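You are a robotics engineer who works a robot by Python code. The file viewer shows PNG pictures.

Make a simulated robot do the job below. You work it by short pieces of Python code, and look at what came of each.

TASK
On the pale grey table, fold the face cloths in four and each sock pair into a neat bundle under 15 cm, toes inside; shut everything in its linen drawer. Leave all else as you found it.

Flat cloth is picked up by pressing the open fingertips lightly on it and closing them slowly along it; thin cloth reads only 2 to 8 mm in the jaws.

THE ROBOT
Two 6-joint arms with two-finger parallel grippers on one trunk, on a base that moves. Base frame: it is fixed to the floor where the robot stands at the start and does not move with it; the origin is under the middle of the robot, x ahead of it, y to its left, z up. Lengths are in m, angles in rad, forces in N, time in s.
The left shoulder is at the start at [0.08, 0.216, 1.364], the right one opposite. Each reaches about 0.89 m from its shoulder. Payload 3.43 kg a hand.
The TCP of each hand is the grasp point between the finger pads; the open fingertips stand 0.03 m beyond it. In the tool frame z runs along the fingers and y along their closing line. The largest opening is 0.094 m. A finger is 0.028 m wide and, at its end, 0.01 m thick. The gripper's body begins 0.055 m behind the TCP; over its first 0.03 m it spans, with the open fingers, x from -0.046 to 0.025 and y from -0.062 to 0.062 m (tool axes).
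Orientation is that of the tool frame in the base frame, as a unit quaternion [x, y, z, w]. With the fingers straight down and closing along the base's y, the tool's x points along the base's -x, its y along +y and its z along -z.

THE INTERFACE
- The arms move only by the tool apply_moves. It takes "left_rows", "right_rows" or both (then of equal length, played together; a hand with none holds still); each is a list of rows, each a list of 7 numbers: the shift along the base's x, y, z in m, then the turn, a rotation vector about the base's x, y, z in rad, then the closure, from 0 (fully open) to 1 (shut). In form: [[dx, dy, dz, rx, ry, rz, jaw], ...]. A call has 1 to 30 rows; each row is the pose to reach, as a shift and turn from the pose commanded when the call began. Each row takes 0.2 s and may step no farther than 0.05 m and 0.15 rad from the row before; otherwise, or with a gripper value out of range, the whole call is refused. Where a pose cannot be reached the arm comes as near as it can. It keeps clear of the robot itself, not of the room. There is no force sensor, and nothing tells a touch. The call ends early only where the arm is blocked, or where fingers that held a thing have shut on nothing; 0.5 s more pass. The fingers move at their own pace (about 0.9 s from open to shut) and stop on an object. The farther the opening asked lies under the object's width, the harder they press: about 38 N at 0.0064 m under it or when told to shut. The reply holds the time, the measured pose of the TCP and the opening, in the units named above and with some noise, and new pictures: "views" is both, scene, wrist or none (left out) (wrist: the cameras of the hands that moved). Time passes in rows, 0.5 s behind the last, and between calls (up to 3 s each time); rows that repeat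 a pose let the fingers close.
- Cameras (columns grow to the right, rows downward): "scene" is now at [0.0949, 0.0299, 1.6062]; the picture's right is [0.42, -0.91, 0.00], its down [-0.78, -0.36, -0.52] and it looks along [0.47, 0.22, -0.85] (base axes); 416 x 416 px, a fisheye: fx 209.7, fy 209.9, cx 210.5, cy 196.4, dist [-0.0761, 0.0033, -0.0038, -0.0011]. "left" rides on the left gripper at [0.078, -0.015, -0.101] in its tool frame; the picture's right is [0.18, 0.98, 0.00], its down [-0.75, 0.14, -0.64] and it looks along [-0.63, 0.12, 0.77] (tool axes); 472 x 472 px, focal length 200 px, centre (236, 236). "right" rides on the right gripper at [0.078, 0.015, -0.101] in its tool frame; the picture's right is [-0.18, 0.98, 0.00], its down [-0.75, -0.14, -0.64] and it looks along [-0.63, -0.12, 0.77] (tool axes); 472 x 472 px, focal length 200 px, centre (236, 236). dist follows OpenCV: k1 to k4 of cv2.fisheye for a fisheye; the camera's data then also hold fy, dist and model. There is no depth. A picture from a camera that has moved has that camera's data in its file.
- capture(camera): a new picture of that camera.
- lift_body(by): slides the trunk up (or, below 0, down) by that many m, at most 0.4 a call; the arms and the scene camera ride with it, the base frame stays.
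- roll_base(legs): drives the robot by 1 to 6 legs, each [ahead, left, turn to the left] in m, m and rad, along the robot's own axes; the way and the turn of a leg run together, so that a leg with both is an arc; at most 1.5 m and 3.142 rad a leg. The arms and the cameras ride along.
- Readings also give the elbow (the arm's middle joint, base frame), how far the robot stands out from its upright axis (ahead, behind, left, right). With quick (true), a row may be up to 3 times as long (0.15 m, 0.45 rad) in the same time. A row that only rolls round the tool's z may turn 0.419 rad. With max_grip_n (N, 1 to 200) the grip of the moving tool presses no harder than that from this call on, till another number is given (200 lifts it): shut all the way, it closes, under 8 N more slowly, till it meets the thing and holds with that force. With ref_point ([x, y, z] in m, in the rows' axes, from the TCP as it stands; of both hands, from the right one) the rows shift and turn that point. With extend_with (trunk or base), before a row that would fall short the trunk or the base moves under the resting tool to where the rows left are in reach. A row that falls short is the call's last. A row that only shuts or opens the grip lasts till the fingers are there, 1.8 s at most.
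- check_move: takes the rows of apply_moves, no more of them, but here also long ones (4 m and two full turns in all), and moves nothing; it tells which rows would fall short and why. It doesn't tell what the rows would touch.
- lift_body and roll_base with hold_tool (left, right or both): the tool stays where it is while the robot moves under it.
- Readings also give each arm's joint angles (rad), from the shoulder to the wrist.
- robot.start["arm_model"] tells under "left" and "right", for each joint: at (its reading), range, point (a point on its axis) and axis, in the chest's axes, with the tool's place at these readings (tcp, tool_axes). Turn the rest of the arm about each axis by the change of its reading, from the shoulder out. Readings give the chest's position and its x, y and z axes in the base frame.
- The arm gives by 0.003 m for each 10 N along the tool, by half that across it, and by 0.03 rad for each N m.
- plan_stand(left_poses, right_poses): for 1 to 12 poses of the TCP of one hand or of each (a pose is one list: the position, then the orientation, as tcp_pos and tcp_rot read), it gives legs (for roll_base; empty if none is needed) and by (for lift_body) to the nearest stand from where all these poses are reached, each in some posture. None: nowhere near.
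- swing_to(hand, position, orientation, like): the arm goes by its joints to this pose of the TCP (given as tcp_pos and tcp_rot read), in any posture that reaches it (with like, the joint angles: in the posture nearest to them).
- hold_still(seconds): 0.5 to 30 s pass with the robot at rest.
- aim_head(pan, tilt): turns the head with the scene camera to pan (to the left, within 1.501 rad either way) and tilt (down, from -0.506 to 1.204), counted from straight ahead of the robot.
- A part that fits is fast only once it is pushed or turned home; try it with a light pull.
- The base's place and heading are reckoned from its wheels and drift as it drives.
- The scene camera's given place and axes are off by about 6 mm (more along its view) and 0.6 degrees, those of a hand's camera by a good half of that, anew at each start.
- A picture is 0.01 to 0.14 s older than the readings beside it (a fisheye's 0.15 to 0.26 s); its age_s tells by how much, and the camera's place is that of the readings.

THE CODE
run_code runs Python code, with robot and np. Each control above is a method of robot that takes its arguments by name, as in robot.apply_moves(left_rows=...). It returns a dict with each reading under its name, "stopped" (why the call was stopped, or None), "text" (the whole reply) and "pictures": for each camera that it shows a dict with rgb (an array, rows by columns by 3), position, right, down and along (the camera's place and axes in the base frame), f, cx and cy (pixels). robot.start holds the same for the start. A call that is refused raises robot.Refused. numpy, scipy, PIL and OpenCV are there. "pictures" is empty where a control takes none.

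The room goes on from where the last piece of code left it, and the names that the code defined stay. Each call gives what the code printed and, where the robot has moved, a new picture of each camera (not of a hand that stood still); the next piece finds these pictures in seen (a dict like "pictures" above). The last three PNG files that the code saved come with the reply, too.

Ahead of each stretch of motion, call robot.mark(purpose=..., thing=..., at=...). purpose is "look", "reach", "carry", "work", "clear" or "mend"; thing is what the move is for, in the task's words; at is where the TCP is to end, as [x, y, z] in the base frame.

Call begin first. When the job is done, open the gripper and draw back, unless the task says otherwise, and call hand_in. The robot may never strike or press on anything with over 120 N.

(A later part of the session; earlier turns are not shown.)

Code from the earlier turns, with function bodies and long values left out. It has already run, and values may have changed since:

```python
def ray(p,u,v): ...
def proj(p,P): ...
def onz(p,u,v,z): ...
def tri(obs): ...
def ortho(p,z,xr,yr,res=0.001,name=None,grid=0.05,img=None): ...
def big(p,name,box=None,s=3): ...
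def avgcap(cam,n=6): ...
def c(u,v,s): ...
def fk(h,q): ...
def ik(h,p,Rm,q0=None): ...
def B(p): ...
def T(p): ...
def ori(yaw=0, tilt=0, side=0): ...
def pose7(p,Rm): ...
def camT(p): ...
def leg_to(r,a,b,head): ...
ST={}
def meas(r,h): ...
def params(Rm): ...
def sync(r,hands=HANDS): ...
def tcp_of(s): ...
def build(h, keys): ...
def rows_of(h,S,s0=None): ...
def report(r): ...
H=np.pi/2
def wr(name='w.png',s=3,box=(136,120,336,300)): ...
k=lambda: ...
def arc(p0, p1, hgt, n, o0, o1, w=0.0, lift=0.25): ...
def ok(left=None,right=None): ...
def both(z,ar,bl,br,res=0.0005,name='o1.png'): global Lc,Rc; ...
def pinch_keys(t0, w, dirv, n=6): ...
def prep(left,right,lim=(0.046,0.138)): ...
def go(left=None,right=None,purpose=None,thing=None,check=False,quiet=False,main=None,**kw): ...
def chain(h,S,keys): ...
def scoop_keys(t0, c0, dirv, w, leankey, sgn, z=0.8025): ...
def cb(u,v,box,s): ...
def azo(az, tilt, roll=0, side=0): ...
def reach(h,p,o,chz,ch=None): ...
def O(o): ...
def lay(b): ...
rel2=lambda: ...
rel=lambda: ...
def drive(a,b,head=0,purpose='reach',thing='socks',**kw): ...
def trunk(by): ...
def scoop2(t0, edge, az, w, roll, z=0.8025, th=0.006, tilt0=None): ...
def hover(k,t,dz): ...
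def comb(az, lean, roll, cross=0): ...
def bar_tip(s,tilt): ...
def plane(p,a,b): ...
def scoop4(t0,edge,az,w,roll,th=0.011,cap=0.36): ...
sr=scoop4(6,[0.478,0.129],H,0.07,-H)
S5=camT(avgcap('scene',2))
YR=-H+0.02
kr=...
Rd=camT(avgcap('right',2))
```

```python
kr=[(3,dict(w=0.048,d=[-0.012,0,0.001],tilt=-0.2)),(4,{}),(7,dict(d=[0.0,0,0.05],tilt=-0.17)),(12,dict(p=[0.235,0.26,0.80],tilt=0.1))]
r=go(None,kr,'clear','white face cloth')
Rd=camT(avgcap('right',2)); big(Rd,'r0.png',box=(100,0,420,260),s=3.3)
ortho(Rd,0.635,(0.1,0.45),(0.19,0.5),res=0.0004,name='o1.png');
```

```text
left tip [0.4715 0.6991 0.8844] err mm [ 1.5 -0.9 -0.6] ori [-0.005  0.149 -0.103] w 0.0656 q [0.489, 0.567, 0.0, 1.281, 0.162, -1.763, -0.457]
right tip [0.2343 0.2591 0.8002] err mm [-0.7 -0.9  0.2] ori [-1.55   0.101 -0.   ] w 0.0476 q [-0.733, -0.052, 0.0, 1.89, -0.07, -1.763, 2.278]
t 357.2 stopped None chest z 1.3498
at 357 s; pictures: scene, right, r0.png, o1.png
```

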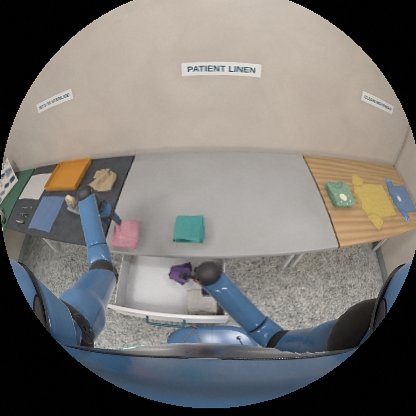

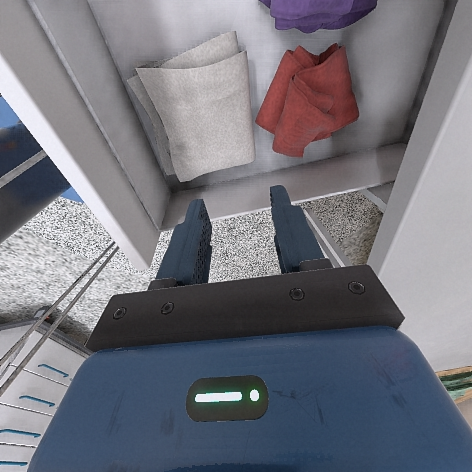

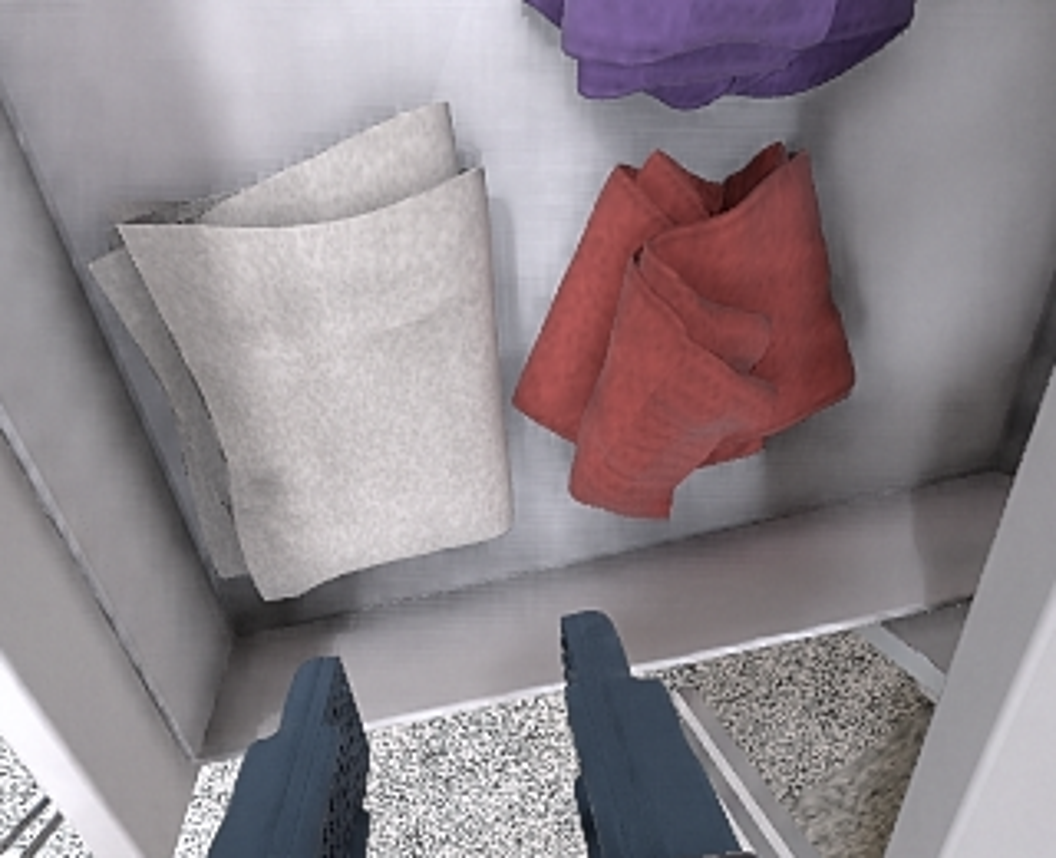

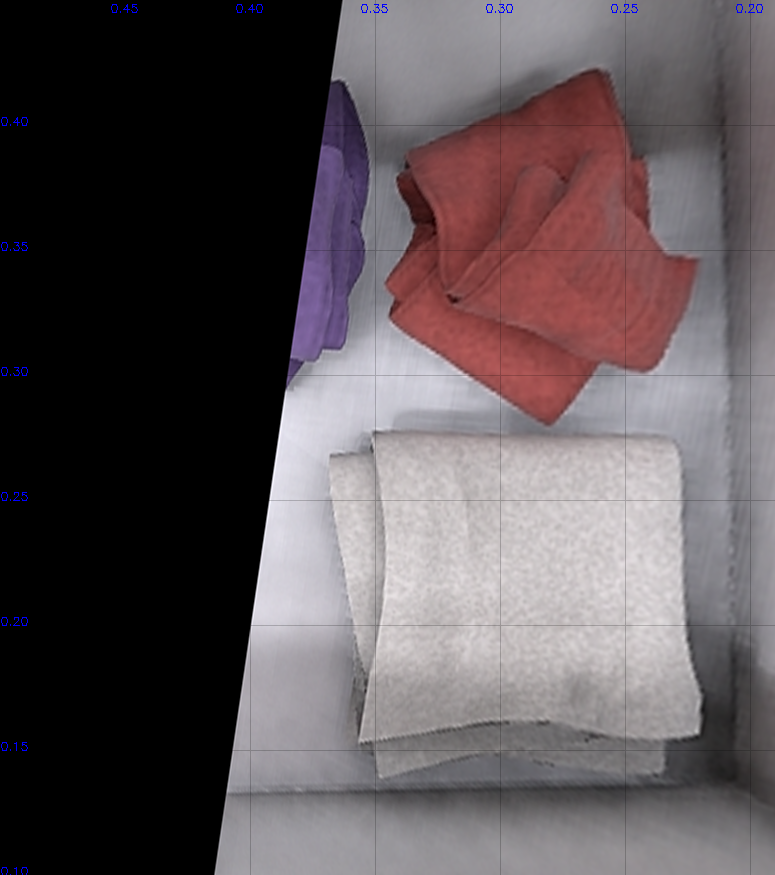

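```python
sl=scoop4(6,[0.468,0.729],-H,0.076,H)
kr=[(4,dict(p=[0.24,0.20,0.86],tilt=0.25,yaw=-1.15)),(13,dict(p=[0.25,0.0,0.87],yaw=0,tilt=0.3,side=0,w=0.06))]
r=go([hover(sl[0],3,0.04)]+sl,kr,'reach','pink face cloth',max_grip_n=25)
Ld=camT(avgcap('left',1)); big(Ld,'r0.png',box=(70,60,360,300),s=3)
r=go([(3,dict(d=[0,-0.012,0.04])),(7,dict(p=[0.462,0.63,0.925],tilt=0.25,side=-0.22))],None,'carry','pink face cloth')
Ld=camT(avgcap('left',1)); big(Ld,'r1.png',box=(70,40,360,300),s=3)
```

```text
left tip [0.4699 0.6612 0.8076] err mm [ 1.9 -0.3  2.5] ori [-0.008  0.001 -0.366] w 0.0206 q [0.494, 0.747, 0.0, 0.681, 0.318, -1.607, -0.529]
right tip [ 2.494e-01 -7.000e-04  8.698e-01] err mm [-0.6 -0.7 -0.2] ori [ 0.002  0.299 -0.003] w 0.0597 q [0.159, -0.339, 0.0, 2.339, 0.042, -1.705, -0.14]
t 361.4 stopped None chest z 1.3498
left tip [0.4629 0.6287 0.9246] err mm [ 0.9 -1.3 -0.4] ori [-0.002  0.25  -0.221] w 0.0194 q [0.44, 0.452, 0.0, 1.574, 0.319, -1.874, -0.304]
right tip [ 2.500e-01 -5.000e-04  8.698e-01] err mm [ 0.  -0.5 -0.2] ori [ 0.002  0.299 -0.003] w 0.0597 q [0.161, -0.337, 0.0, 2.339, 0.042, -1.705, -0.14]
t 363.4 stopped None chest z 1.3498
at 364 s; pictures: scene, right, left, r0.png, r1.png
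```

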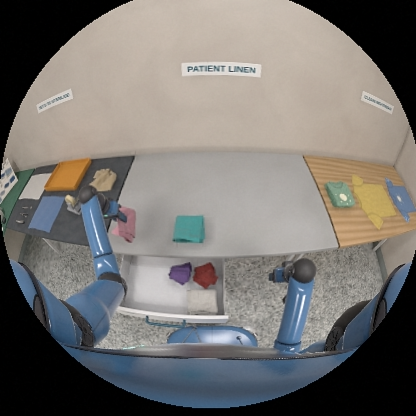

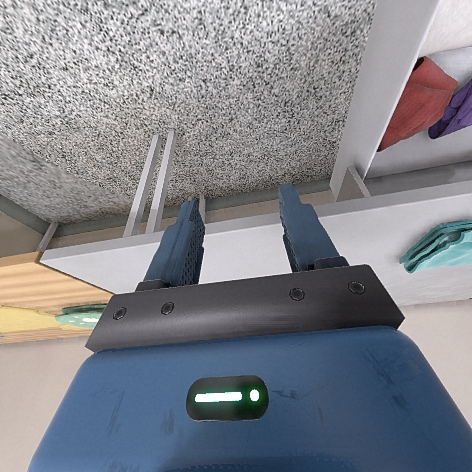

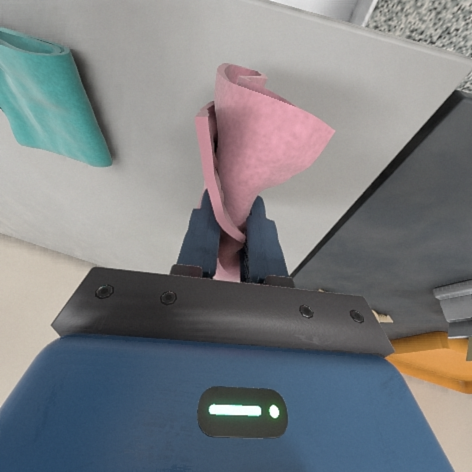

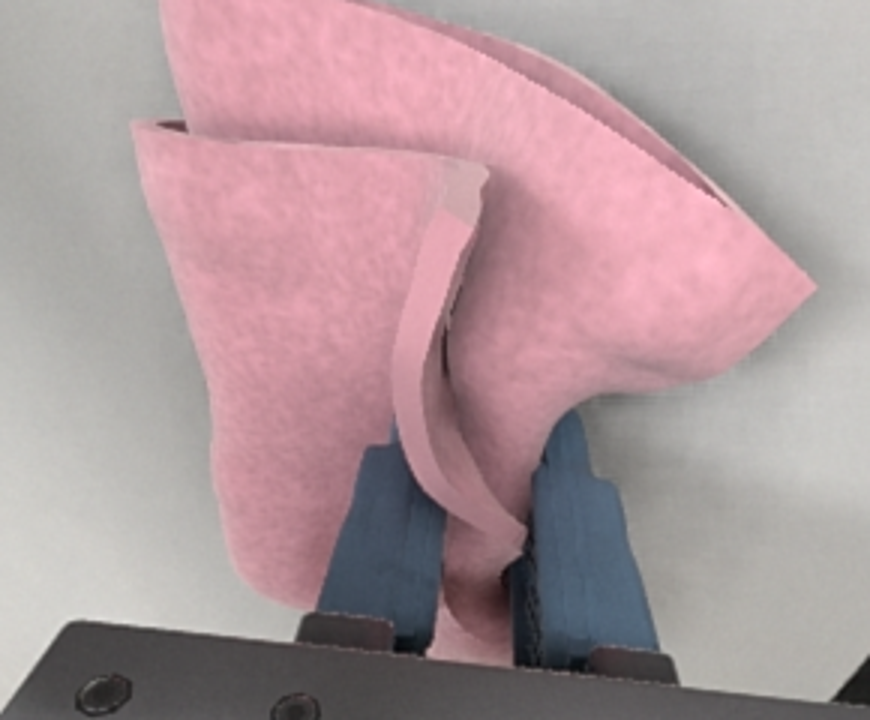

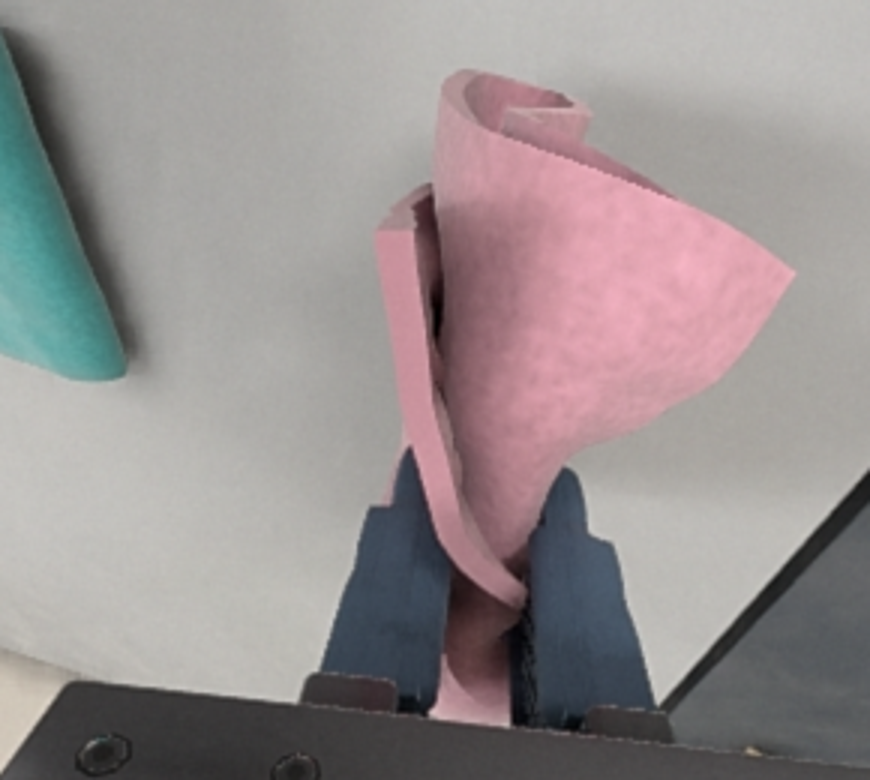

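```python
YL=H+0.02
kl=[(5,dict(p=[0.38,0.595,0.925],yaw=0.65,tilt=0.45,side=-0.15)),(10,dict(p=[0.305,0.572,0.895],yaw=1.3,tilt=0.38,side=-0.05)),(14,dict(p=[0.29,0.572,0.80],yaw=YL,tilt=0.22,side=0)),(18,dict(p=[0.288,0.583,0.715],tilt=0.1)),(21,dict(p=[0.262,0.584,0.675],tilt=0.03)),(25,dict(p=[0.226,0.584,0.636],tilt=-0.05))]
r=go(kl,None,'carry','pink face cloth')
Ld=camT(avgcap('left',2)); big(Ld,'r0.png',s=1.8)
```

```text
left tip [0.2278 0.5831 0.6356] err mm [ 1.8 -0.9 -0.4] ori [ 1.584e+00 -4.900e-02 -1.000e-03] w 0.0162 q [0.394, -0.087, 0.0, 1.407, -0.017, -1.363, 1.183]
right tip [ 2.499e-01 -6.000e-04  8.697e-01] err mm [-0.1 -0.6 -0.3] ori [ 0.002  0.299 -0.003] w 0.0597 q [0.161, -0.337, 0.0, 2.339, 0.042, -1.705, -0.14]
t 369.0 stopped None chest z 1.3498
at 369 s; pictures: scene, left, r0.png
```

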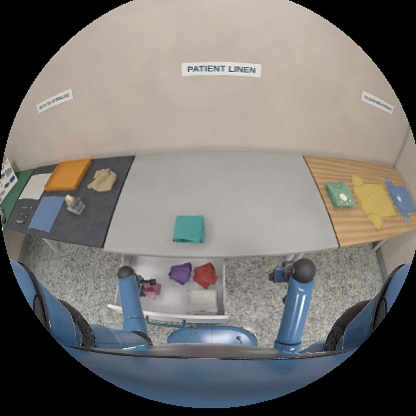

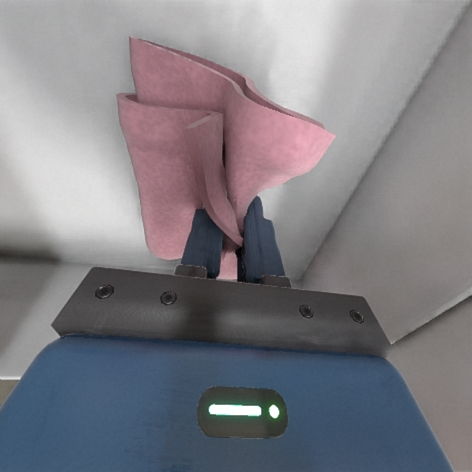

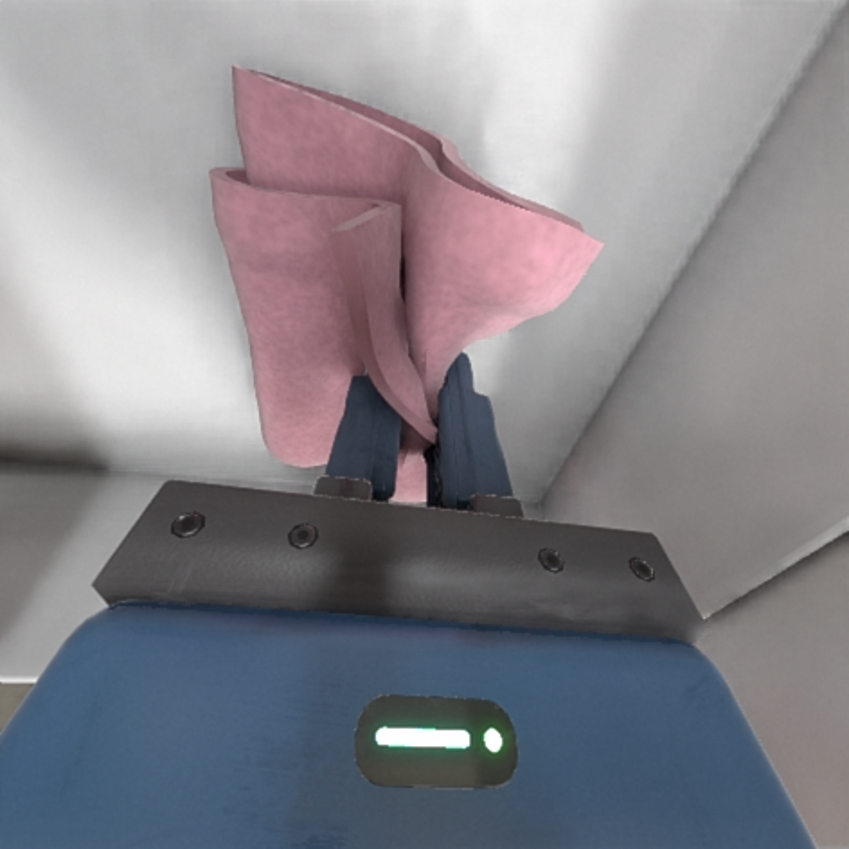

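```python
print(ST)
pl=camT(avgcap('left',3)); big(pl,'l.png',s=2)
ps=camT(avgcap('scene',3)); big(ps,'s.png',s=2)
```

```text
{'left': array([ 0.226     ,  0.584     ,  0.636     ,  1.59079633, -0.05      ,
        0.        ,  0.        ]), 'right': array([ 2.50000000e-01,  1.43114687e-17,  8.70000000e-01, -2.77555756e-17,
        3.00000000e-01,  0.00000000e+00,  6.00000000e-02])}
at 369 s; pictures: l.png, s.png
```

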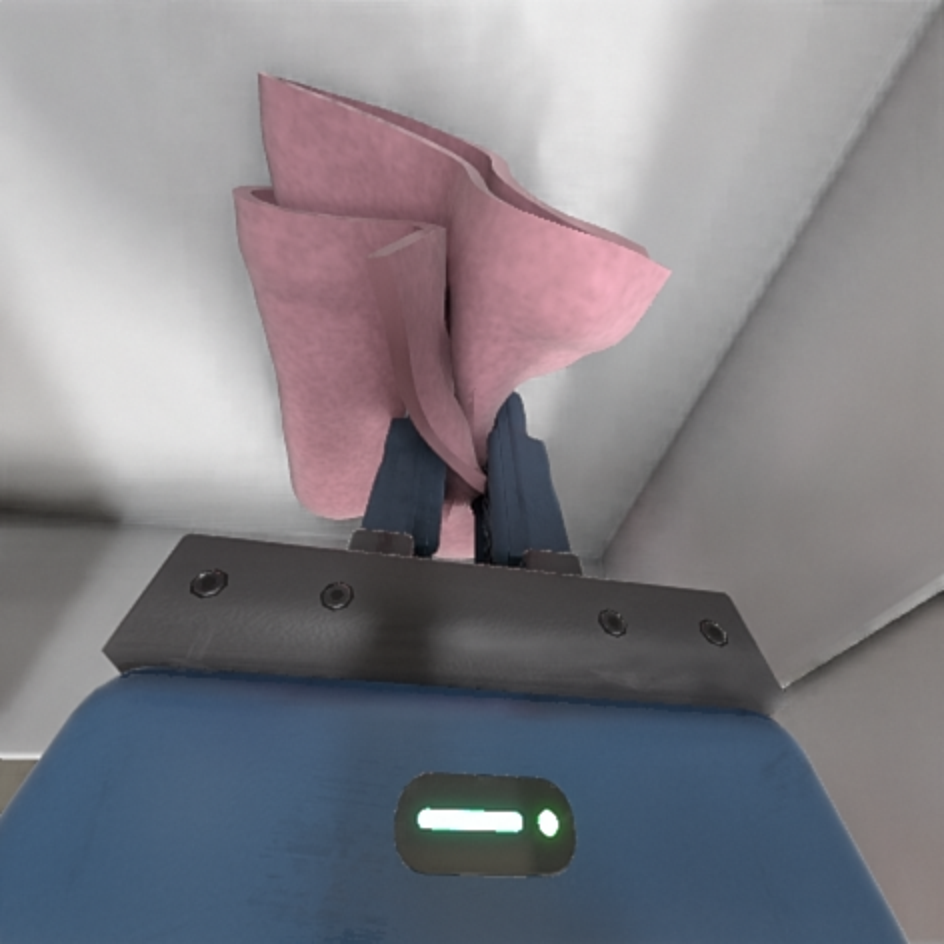

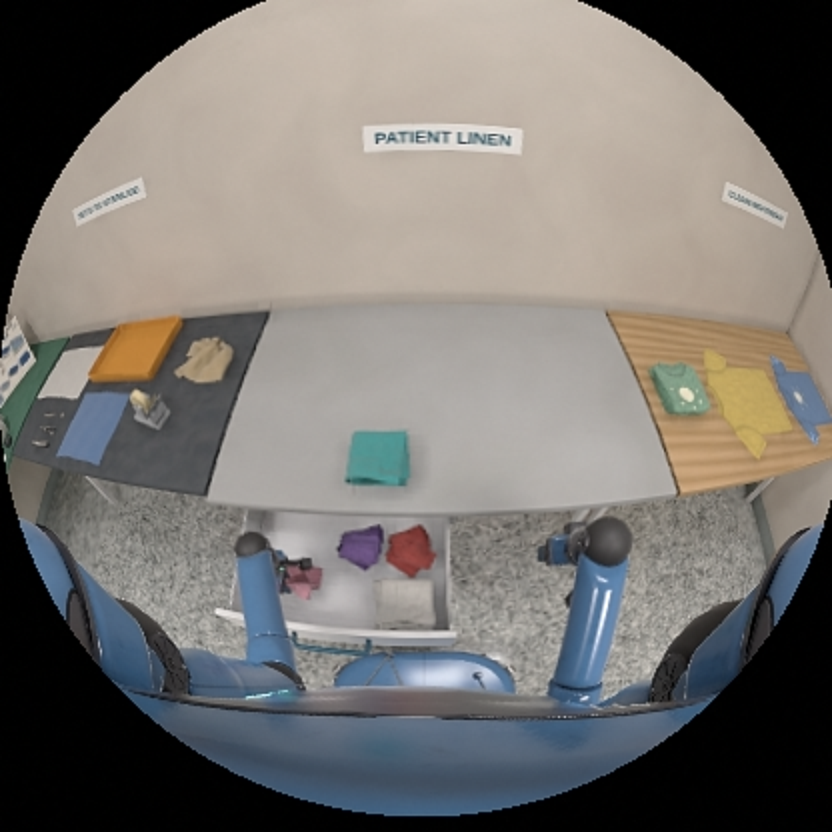

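```python
print(pl['position'])
ortho(pl,0.622,(0.10,0.36),(0.44,0.70),res=0.0004,name='o.png')
for uv in [(260,75),(668,270),(235,190),(445,228),(370,255),(295,500),(490,160)]:
    print(uv,[onz(pl,np.array(uv)/2,z).round(3) for z in (0.62,0.635,0.65,0.67)])
big(ps,'s.png',box=(100,240,240,330),s=7)
```

```text
[0.24966505 0.50493256 0.7664    ]
Traceback (most recent call last):
  File "code101", line 4, in <module>
    print(uv,[onz(pl,np.array(uv)/2,z).round(3) for z in (0.62,0.635,0.65,0.67)])
              ~~~^^^^^^^^^^^^^^^^^^^^^
TypeError: onz() missing 1 required positional argument: 'z'
at 369 s; pictures: o.png
```

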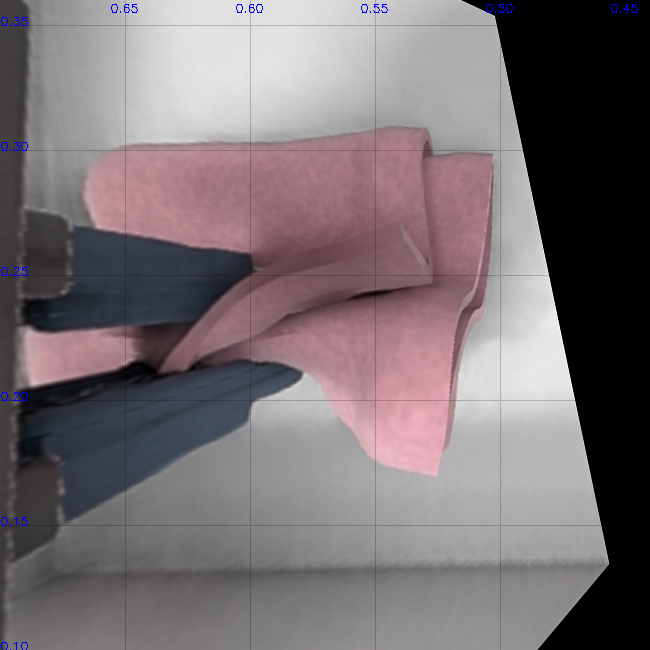

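```python
ks=[(3,dict(w=0.054,p=[0.207,0.583,0.638],tilt=-0.2)),(4,dict(d=[-0.004,0,0.003])),(6,dict(p=[0.187,0.580,0.652],tilt=-0.27)),(9,dict(p=[0.190,0.578,0.70],tilt=-0.24)),(13,dict(p=[0.225,0.57,0.80],tilt=-0.1))]
if go(ks,None,check=True):
    go(ks,None,'clear','pink face cloth')
    pl=camT(avgcap('left',3)); big(pl,'l.png',s=2)
    ortho(pl,0.625,(0.10,0.40),(0.34,0.70),res=0.0005,name='o.png')
```

```text
13 rows; every row is in reach
left tip [0.2265 0.5693 0.7995] err mm [ 1.5 -0.7 -0.5] ori [ 1.583 -0.103  0.005] w 0.0542 q [0.335, -0.124, 0.0, 1.96, -0.04, -1.93, 1.225]
right tip [ 2.500e-01 -6.000e-04  8.697e-01] err mm [-0.  -0.6 -0.3] ori [ 0.002  0.299 -0.003] w 0.0597 q [0.161, -0.337, 0.0, 2.339, 0.042, -1.705, -0.14]
t 372.1 stopped None chest z 1.3498
at 372 s; pictures: scene, left, l.png, o.png
```

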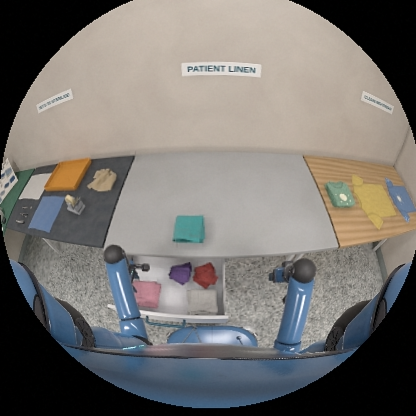

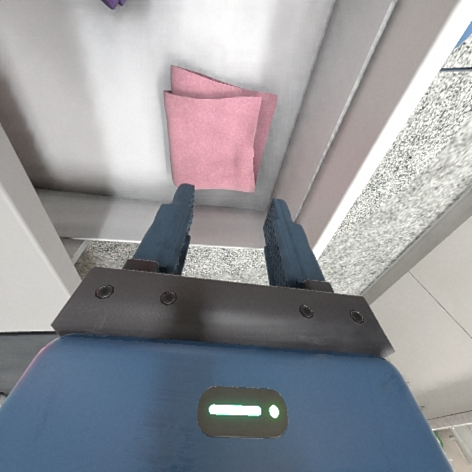

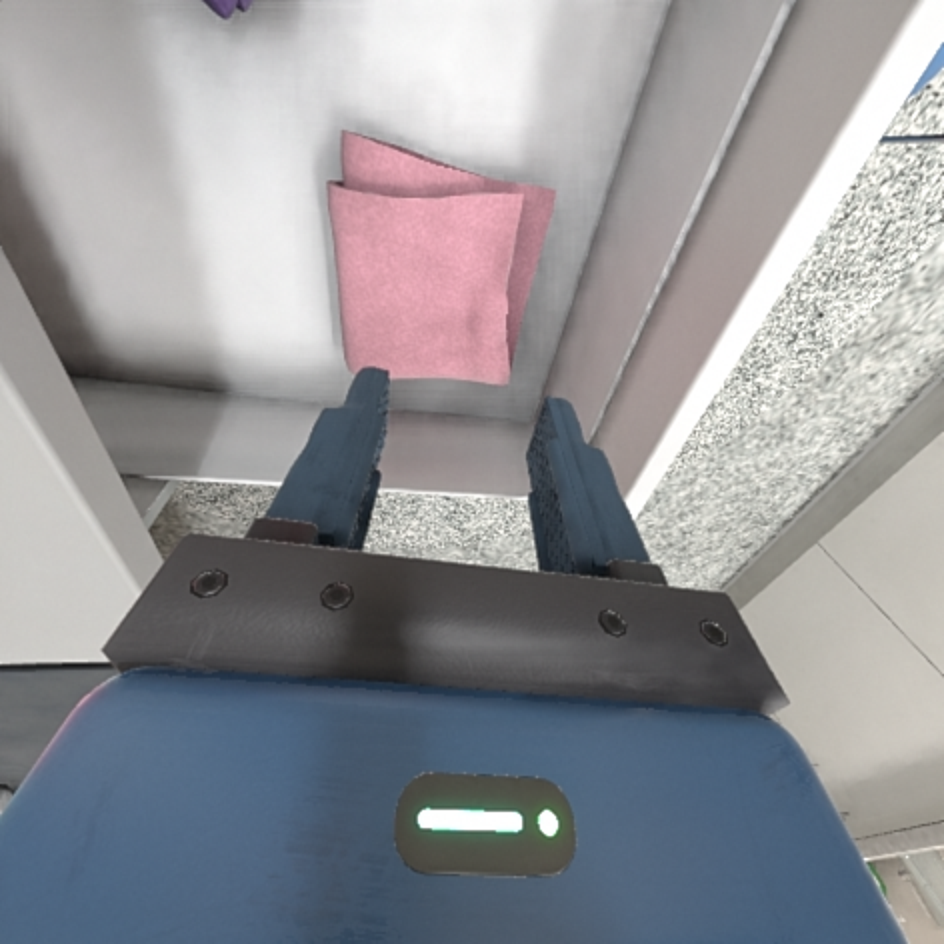

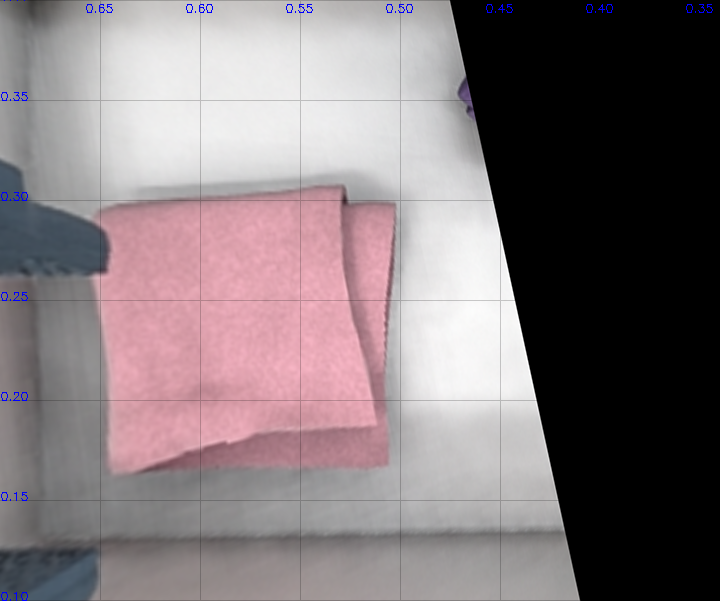

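```python
sk=scoop4(3,[0.507,0.281],H,0.076,-H)
print(sk)
hv=hover(sk[0],15,0.05)
ks=[(3,dict(p=[0.265,0.545,0.865],yaw=H-0.3,tilt=-0.05)),(8,dict(p=[0.39,0.44,0.89],yaw=0.75,tilt=0.0,w=0.07)),hv]
if go(ks,None,check=True):
    go(ks,None,'reach','teal face cloth')
    pl=camT(avgcap('left',3)); big(pl,'l.png',s=2)
    ortho(pl,0.812,(0.38,0.64),(0.22,0.50),res=0.0004,name='o.png')
```

```text
[(3, {'p': [np.float64(0.507), np.float64(0.31900000000000006), np.float64(0.8058)], 'w': 0.076, 'yaw': np.float64(0.0), 'tilt': np.float64(-0.0), 'side': np.float64(0.1282583335005531)}), (4, {'p': [np.float64(0.507), np.float64(0.32050000000000006), np.float64(0.8058)], 'w': 0.072, 'yaw': np.float64(0.0), 'tilt': np.float64(-0.0), 'side': np.float64(0.13292118435005318)}), (8, {'p': [np.float64(0.507), np.float64(0.3325), np.float64(0.8058)], 'w': 0.049, 'yaw': np.float64(0.0), 'tilt': np.float64(-0.0), 'side': np.float64(0.18753804819761224)}), (11, {'p': [np.float64(0.507), np.float64(0.34400000000000003), np.float64(0.8058)], 'w': 0.026, 'yaw': np.float64(0.0), 'tilt': np.float64(-0.0), 'side': np.float64(0.3105218346657678)}), (12, {'p': [np.float64(0.507), np.float64(0.34650000000000003), np.float64(0.805760250615764)], 'w': 0.0, 'yaw': np.float64(0.0), 'tilt': np.float64(-0.0), 'side': np.float64(0.36000000000000004)}), (14, {'p': [np.float64(0.507), np.float64(0.34850000000000003), np.float64(0.8050557021492137)], 'w': 0.0, 'yaw': np.float64(0.0), 'tilt': np.float64(-0.0), 'side': np.float64(0.36000000000000004)})]
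15 rows; left hand would fall short: row 2, 3, 4, 5, 6, 7, 8, 9 (row 2: joint 5 at its end (1 is at the shoulder); short by 0.02 m and 0.07 rad; another posture of the arm reaches the last pose; with extend_with the robot looks for a place from which the rows are in reach)
at 372 s; pictures: scene
```

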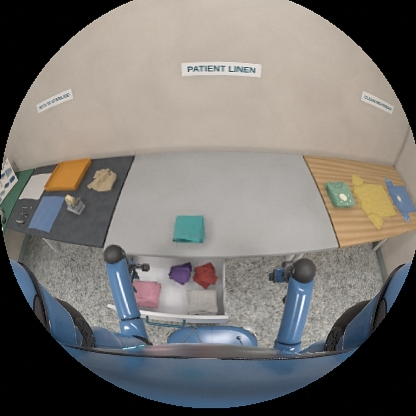

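```python
ks=[(3,dict(p=[0.27,0.545,0.86],yaw=H-0.25,tilt=0.17)),(8,dict(p=[0.40,0.44,0.88],yaw=0.75,tilt=0.17,w=0.07)),hv]
if go(ks,None,check=True):
    go(ks,None,'reach','teal face cloth')
    pl=camT(avgcap('left',3)); big(pl,'l.png',s=2)
    ortho(pl,0.812,(0.38,0.64),(0.22,0.50),res=0.0004,name='o.png')
```

```text
16 rows; every row is in reach
left tip [0.5087 0.3173 0.8554] err mm [ 1.7 -1.7 -0.4] ori [-0.007 -0.003  0.13 ] w 0.0751 q [-0.321, 0.681, 0.0, 0.998, -0.122, -1.719, 0.288]
right tip [ 0.2502 -0.001   0.8694] err mm [ 0.2 -1.  -0.6] ori [ 0.002  0.299 -0.003] w 0.0597 q [0.161, -0.337, 0.0, 2.339, 0.042, -1.705, -0.14]
t 375.8 stopped None chest z 1.3498
at 376 s; pictures: scene, left, l.png, o.png
```

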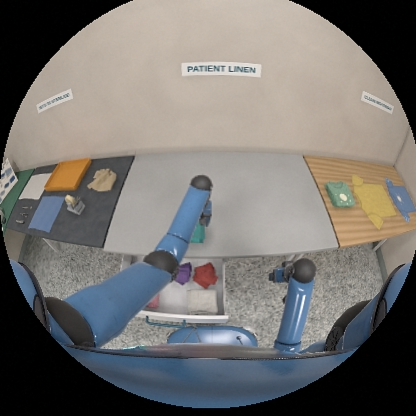

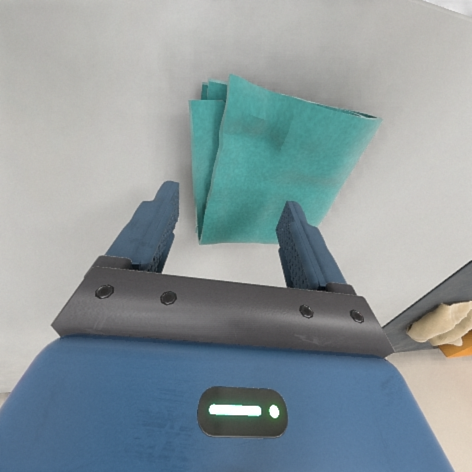

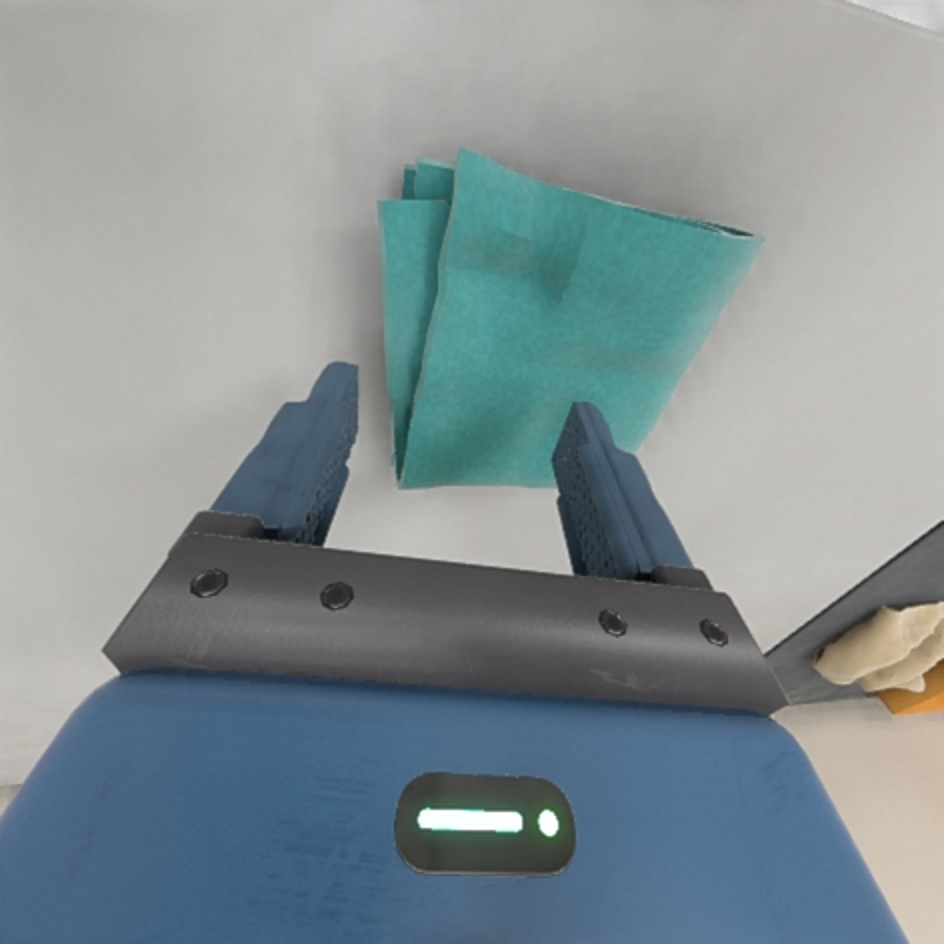

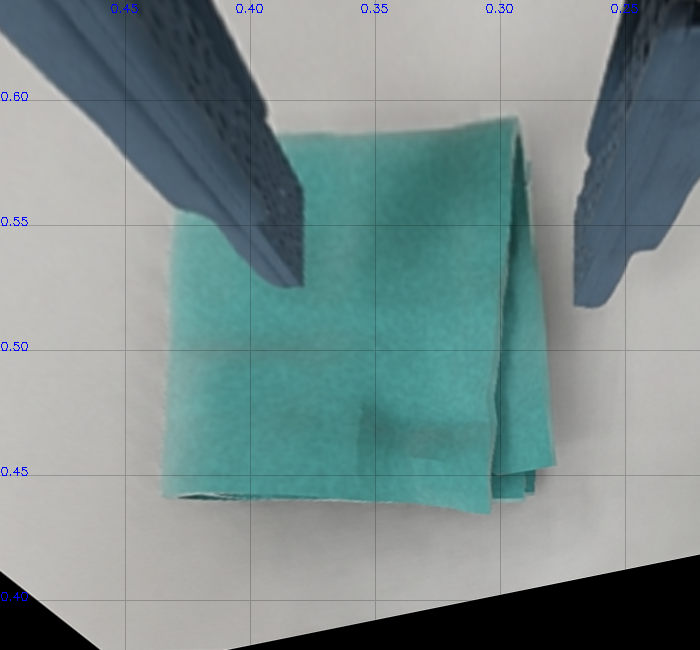

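```python
sk=scoop4(3,[0.508,0.2775],H,0.078,-H)
go(sk,None,'reach','teal face cloth',max_grip_n=25)
pl=camT(avgcap('left',3)); big(pl,'l.png',s=2)
```

```text
left tip [0.51   0.3458 0.8077] err mm [ 2.  -1.2  2.7] ori [-0.004  0.008  0.359] w 0.0184 q [-0.361, 0.757, 0.0, 0.663, -0.34, -1.545, 0.375]
right tip [ 2.497e-01 -6.000e-04  8.698e-01] err mm [-0.3 -0.6 -0.2] ori [ 0.002  0.299 -0.003] w 0.0597 q [0.161, -0.337, 0.0, 2.339, 0.042, -1.705, -0.14]
t 379.0 stopped None chest z 1.3499
at 379 s; pictures: scene, left, l.png
```

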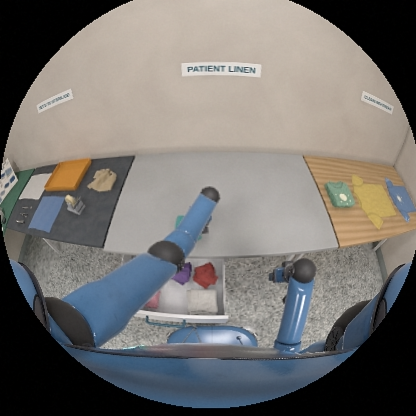

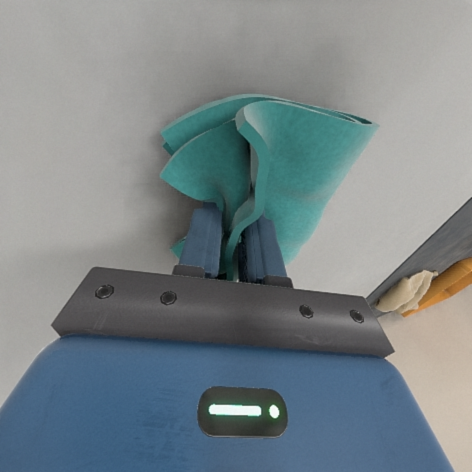

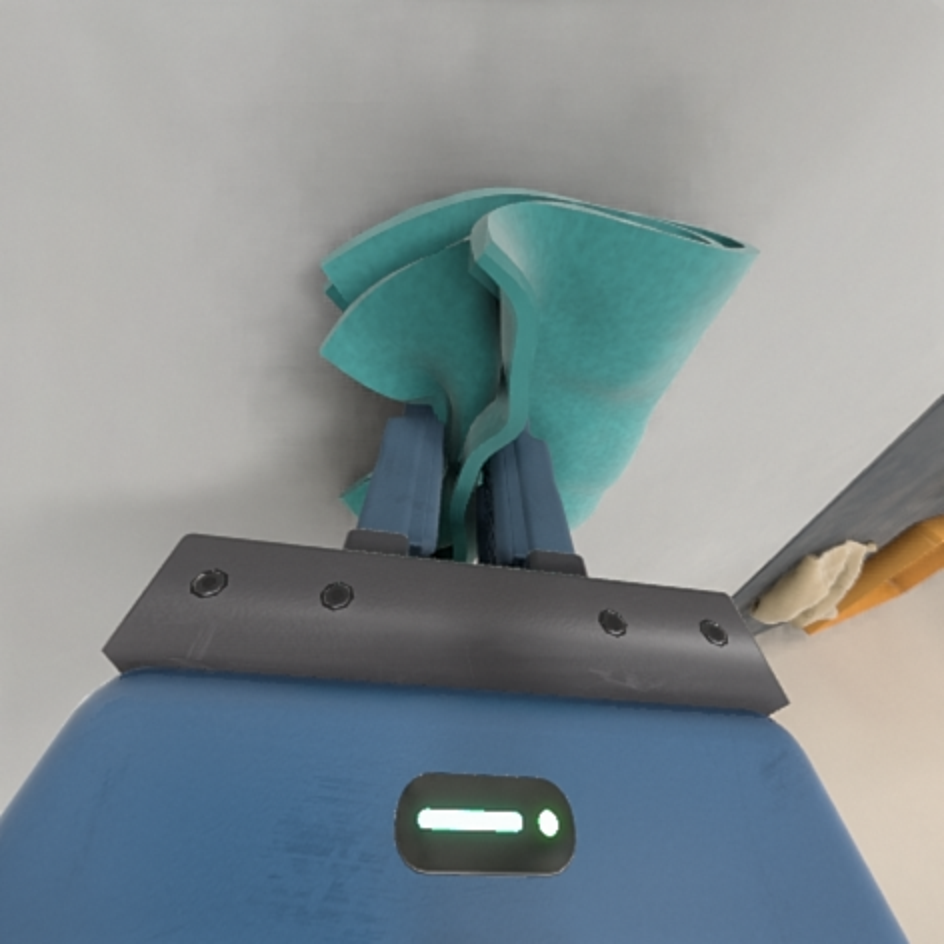

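```python
ks=[(3,dict(p=[0.508,0.358,0.845],side=0.25)),(8,dict(p=[0.495,0.385,0.925],side=0.0,tilt=0.2,yaw=-0.2))]
if go(ks,None,check=True):
    go(ks,None,'carry','teal face cloth')
    pl=camT(avgcap('left',3)); big(pl,'l.png',s=2)
    ps=camT(avgcap('scene',3)); big(ps,'s.png',box=(130,170,270,330),s=6)
```

```text
8 rows; every row is in reach
left tip [0.4966 0.3837 0.9244] err mm [ 1.6 -1.3 -0.6] ori [-0.202  0.201  0.003] w 0.0162 q [-0.173, 0.468, 0.0, 1.578, -0.037, -1.848, -0.052]
right tip [ 2.503e-01 -8.000e-04  8.695e-01] err mm [ 0.3 -0.8 -0.5] ori [-0.001  0.297 -0.004] w 0.0597 q [0.161, -0.337, 0.0, 2.339, 0.042, -1.705, -0.14]
t 381.7 stopped None chest z 1.3498
at 382 s; pictures: scene, left, l.png, s.png
```

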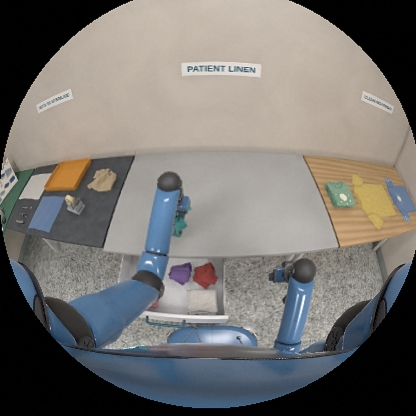

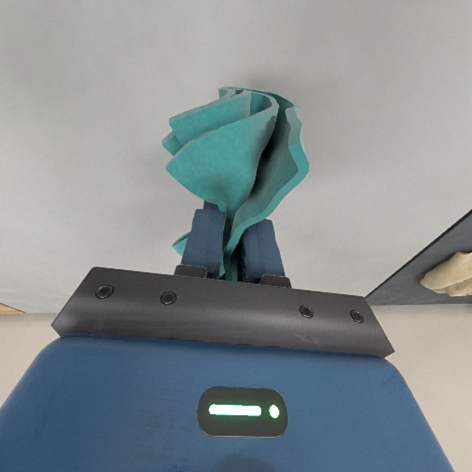

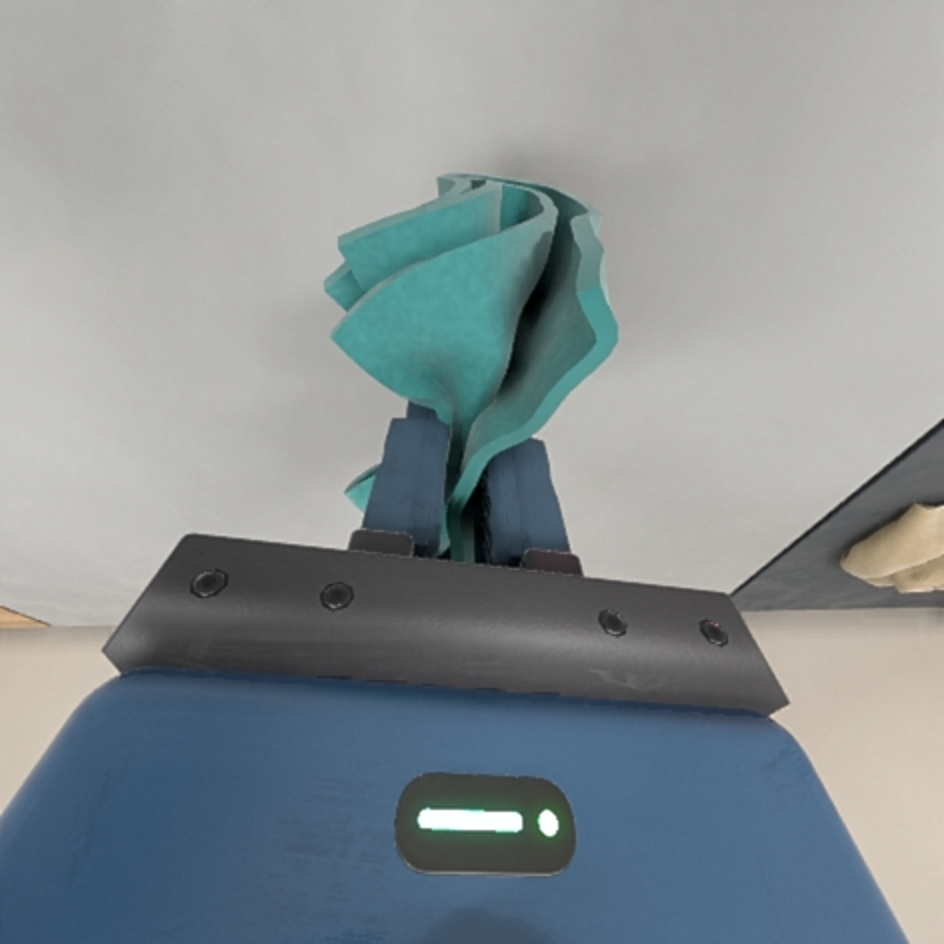

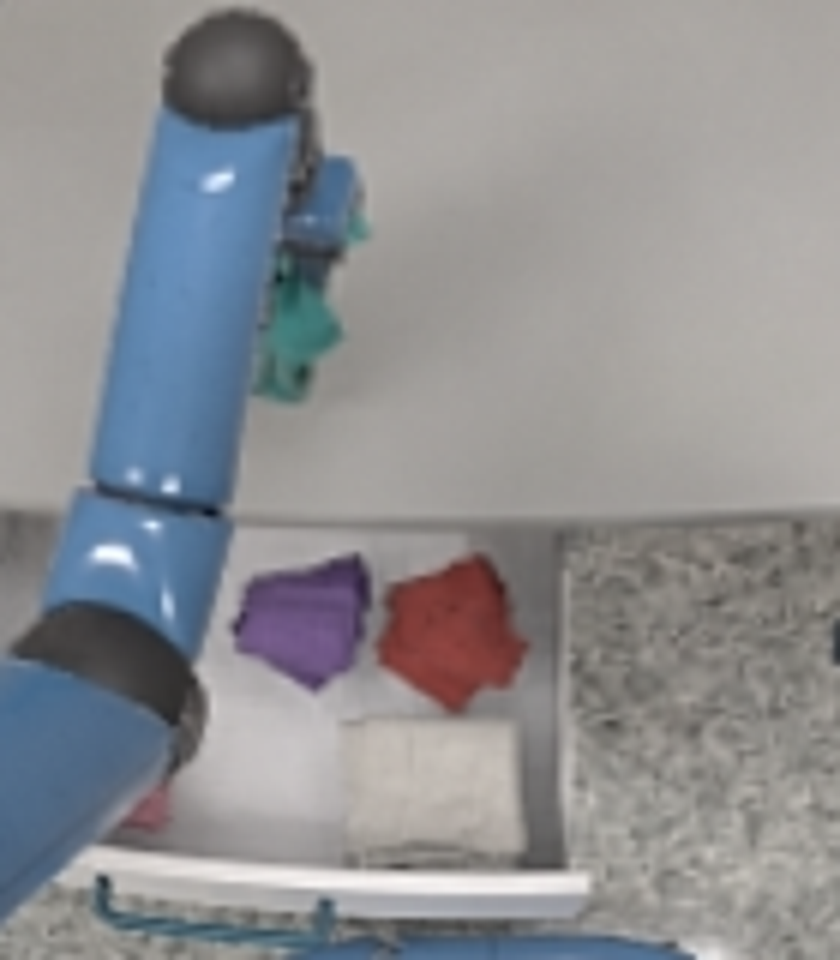

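```python
ks=[(7,dict(p=[0.385,0.425,0.922],yaw=-0.95,tilt=0.3)),(12,dict(p=[0.285,0.438,0.893],yaw=-H+0.02,tilt=0.38)),(16,dict(p=[0.268,0.438,0.80],tilt=0.2)),(18,dict(p=[0.267,0.438,0.76],tilt=0.13))]
if go(ks,None,check=True):
    go(ks,None,'carry','teal face cloth')
    pl=camT(avgcap('left',3)); big(pl,'l.png',s=2)
    ortho(pl,0.625,(0.10,0.46),(0.22,0.66),res=0.0006,name='o.png')
    ps=camT(avgcap('scene',3)); big(ps,'s.png',box=(110,220,250,330),s=6)
```

```text
19 rows; every row is in reach
left tip [0.269  0.4367 0.7593] err mm [ 2.  -1.3 -0.7] ori [-1.56   0.128 -0.004] w 0.0143 q [-0.105, -0.211, 0.0, 1.913, -0.009, -1.574, -1.466]
right tip [ 2.500e-01 -5.000e-04  8.697e-01] err mm [ 0.  -0.5 -0.3] ori [-0.     0.299 -0.004] w 0.0597 q [0.161, -0.337, 0.0, 2.339, 0.042, -1.705, -0.14]
t 386.1 stopped None chest z 1.3499
at 387 s; pictures: scene, left, l.png, o.png, s.png
```

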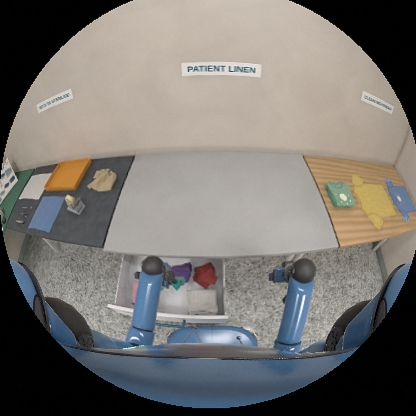

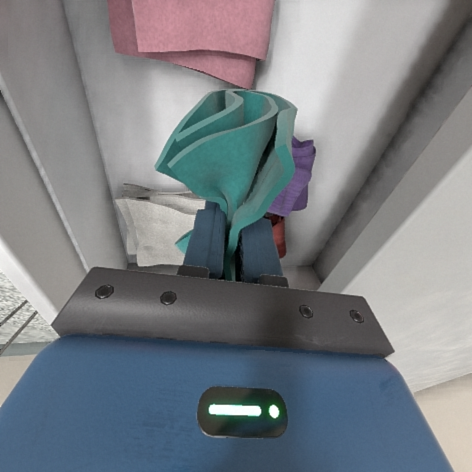

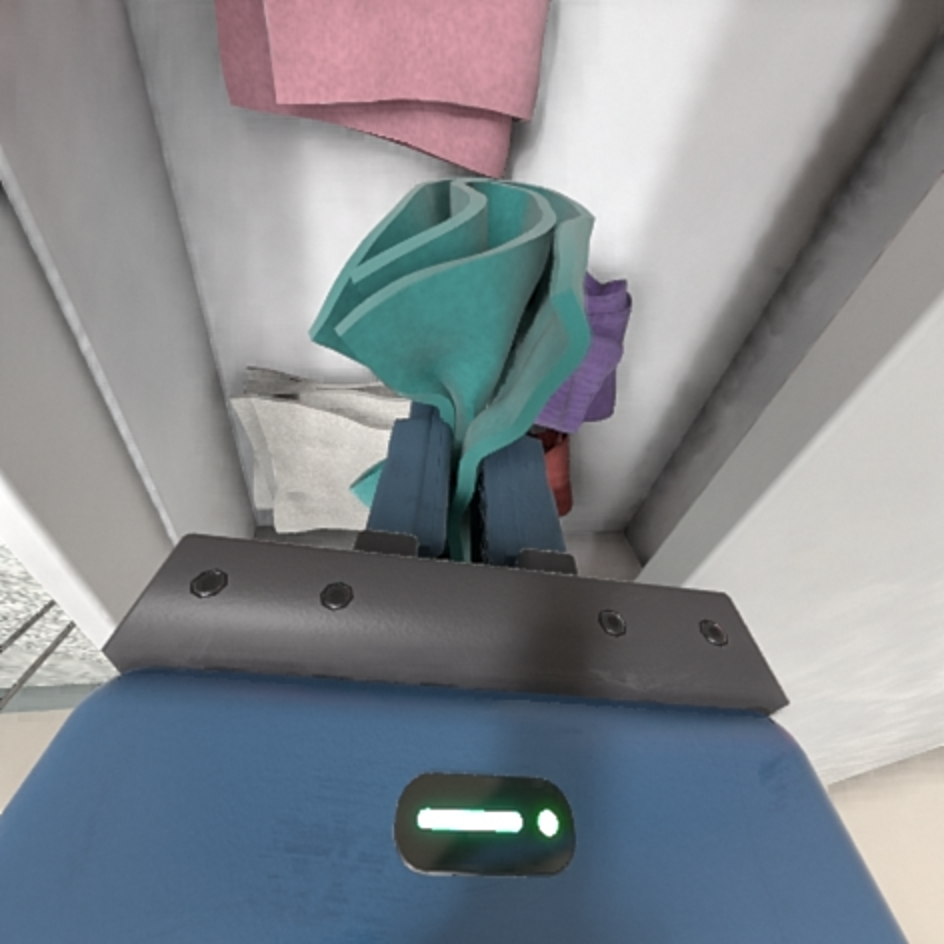

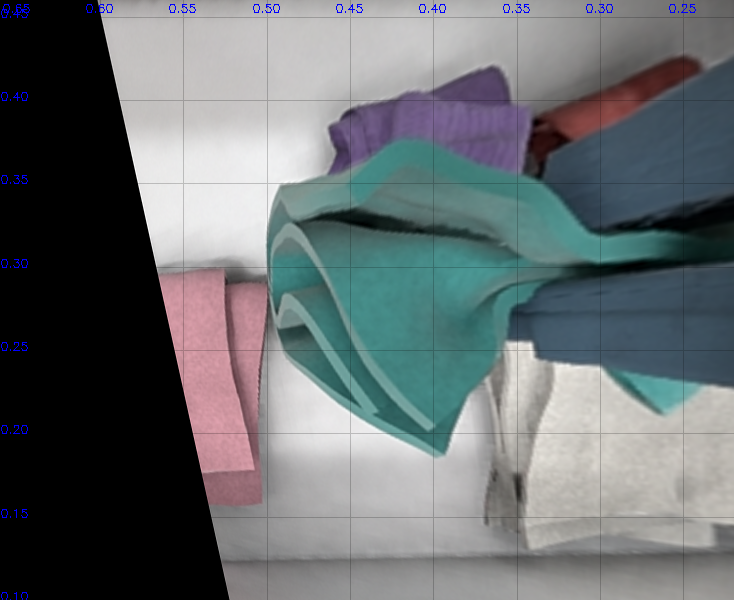

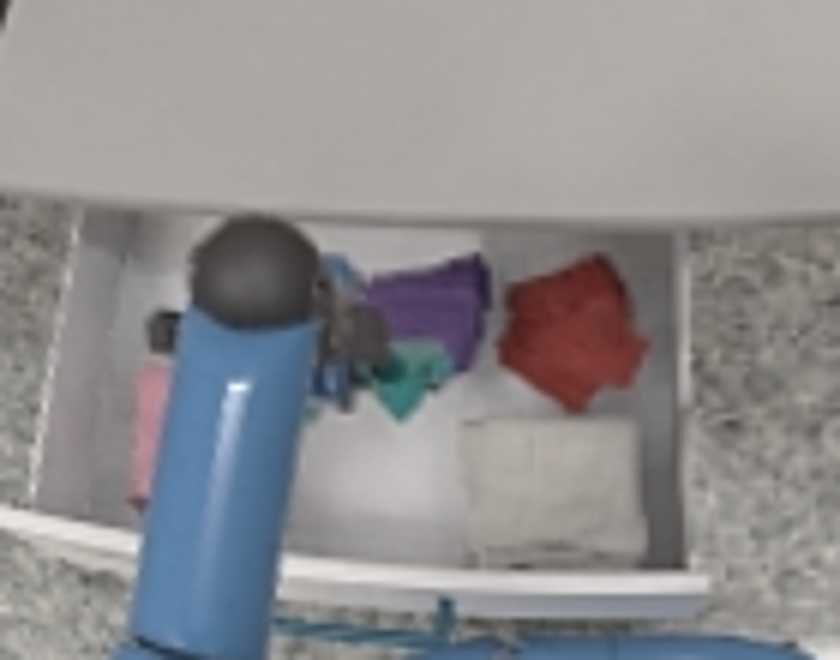

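```python
ks=[(2,dict(p=[0.262,0.439,0.715],tilt=0.05)),(5,dict(p=[0.243,0.439,0.675],tilt=-0.05)),(9,dict(p=[0.212,0.439,0.636],tilt=-0.15))]
if go(ks,None,check=True):
    go(ks,None,'carry','teal face cloth')
    pl=camT(avgcap('left',3)); big(pl,'l.png',s=2)
    ortho(pl,0.625,(0.10,0.38),(0.30,0.58),res=0.0004,name='o.png')
```

```text
9 rows; every row is in reach
left tip [0.2137 0.4382 0.6359] err mm [ 1.7 -0.8 -0.1] ori [-1.555 -0.148  0.003] w 0.0129 q [-0.101, -0.124, 0.0, 1.436, 0.012, -1.459, -1.464]
right tip [ 2.500e-01 -6.000e-04  8.697e-01] err mm [-0.  -0.6 -0.3] ori [-0.     0.299 -0.004] w 0.0597 q [0.161, -0.337, 0.0, 2.339, 0.042, -1.705, -0.14]
t 389.0 stopped None chest z 1.3498
at 389 s; pictures: scene, left, l.png, o.png
```

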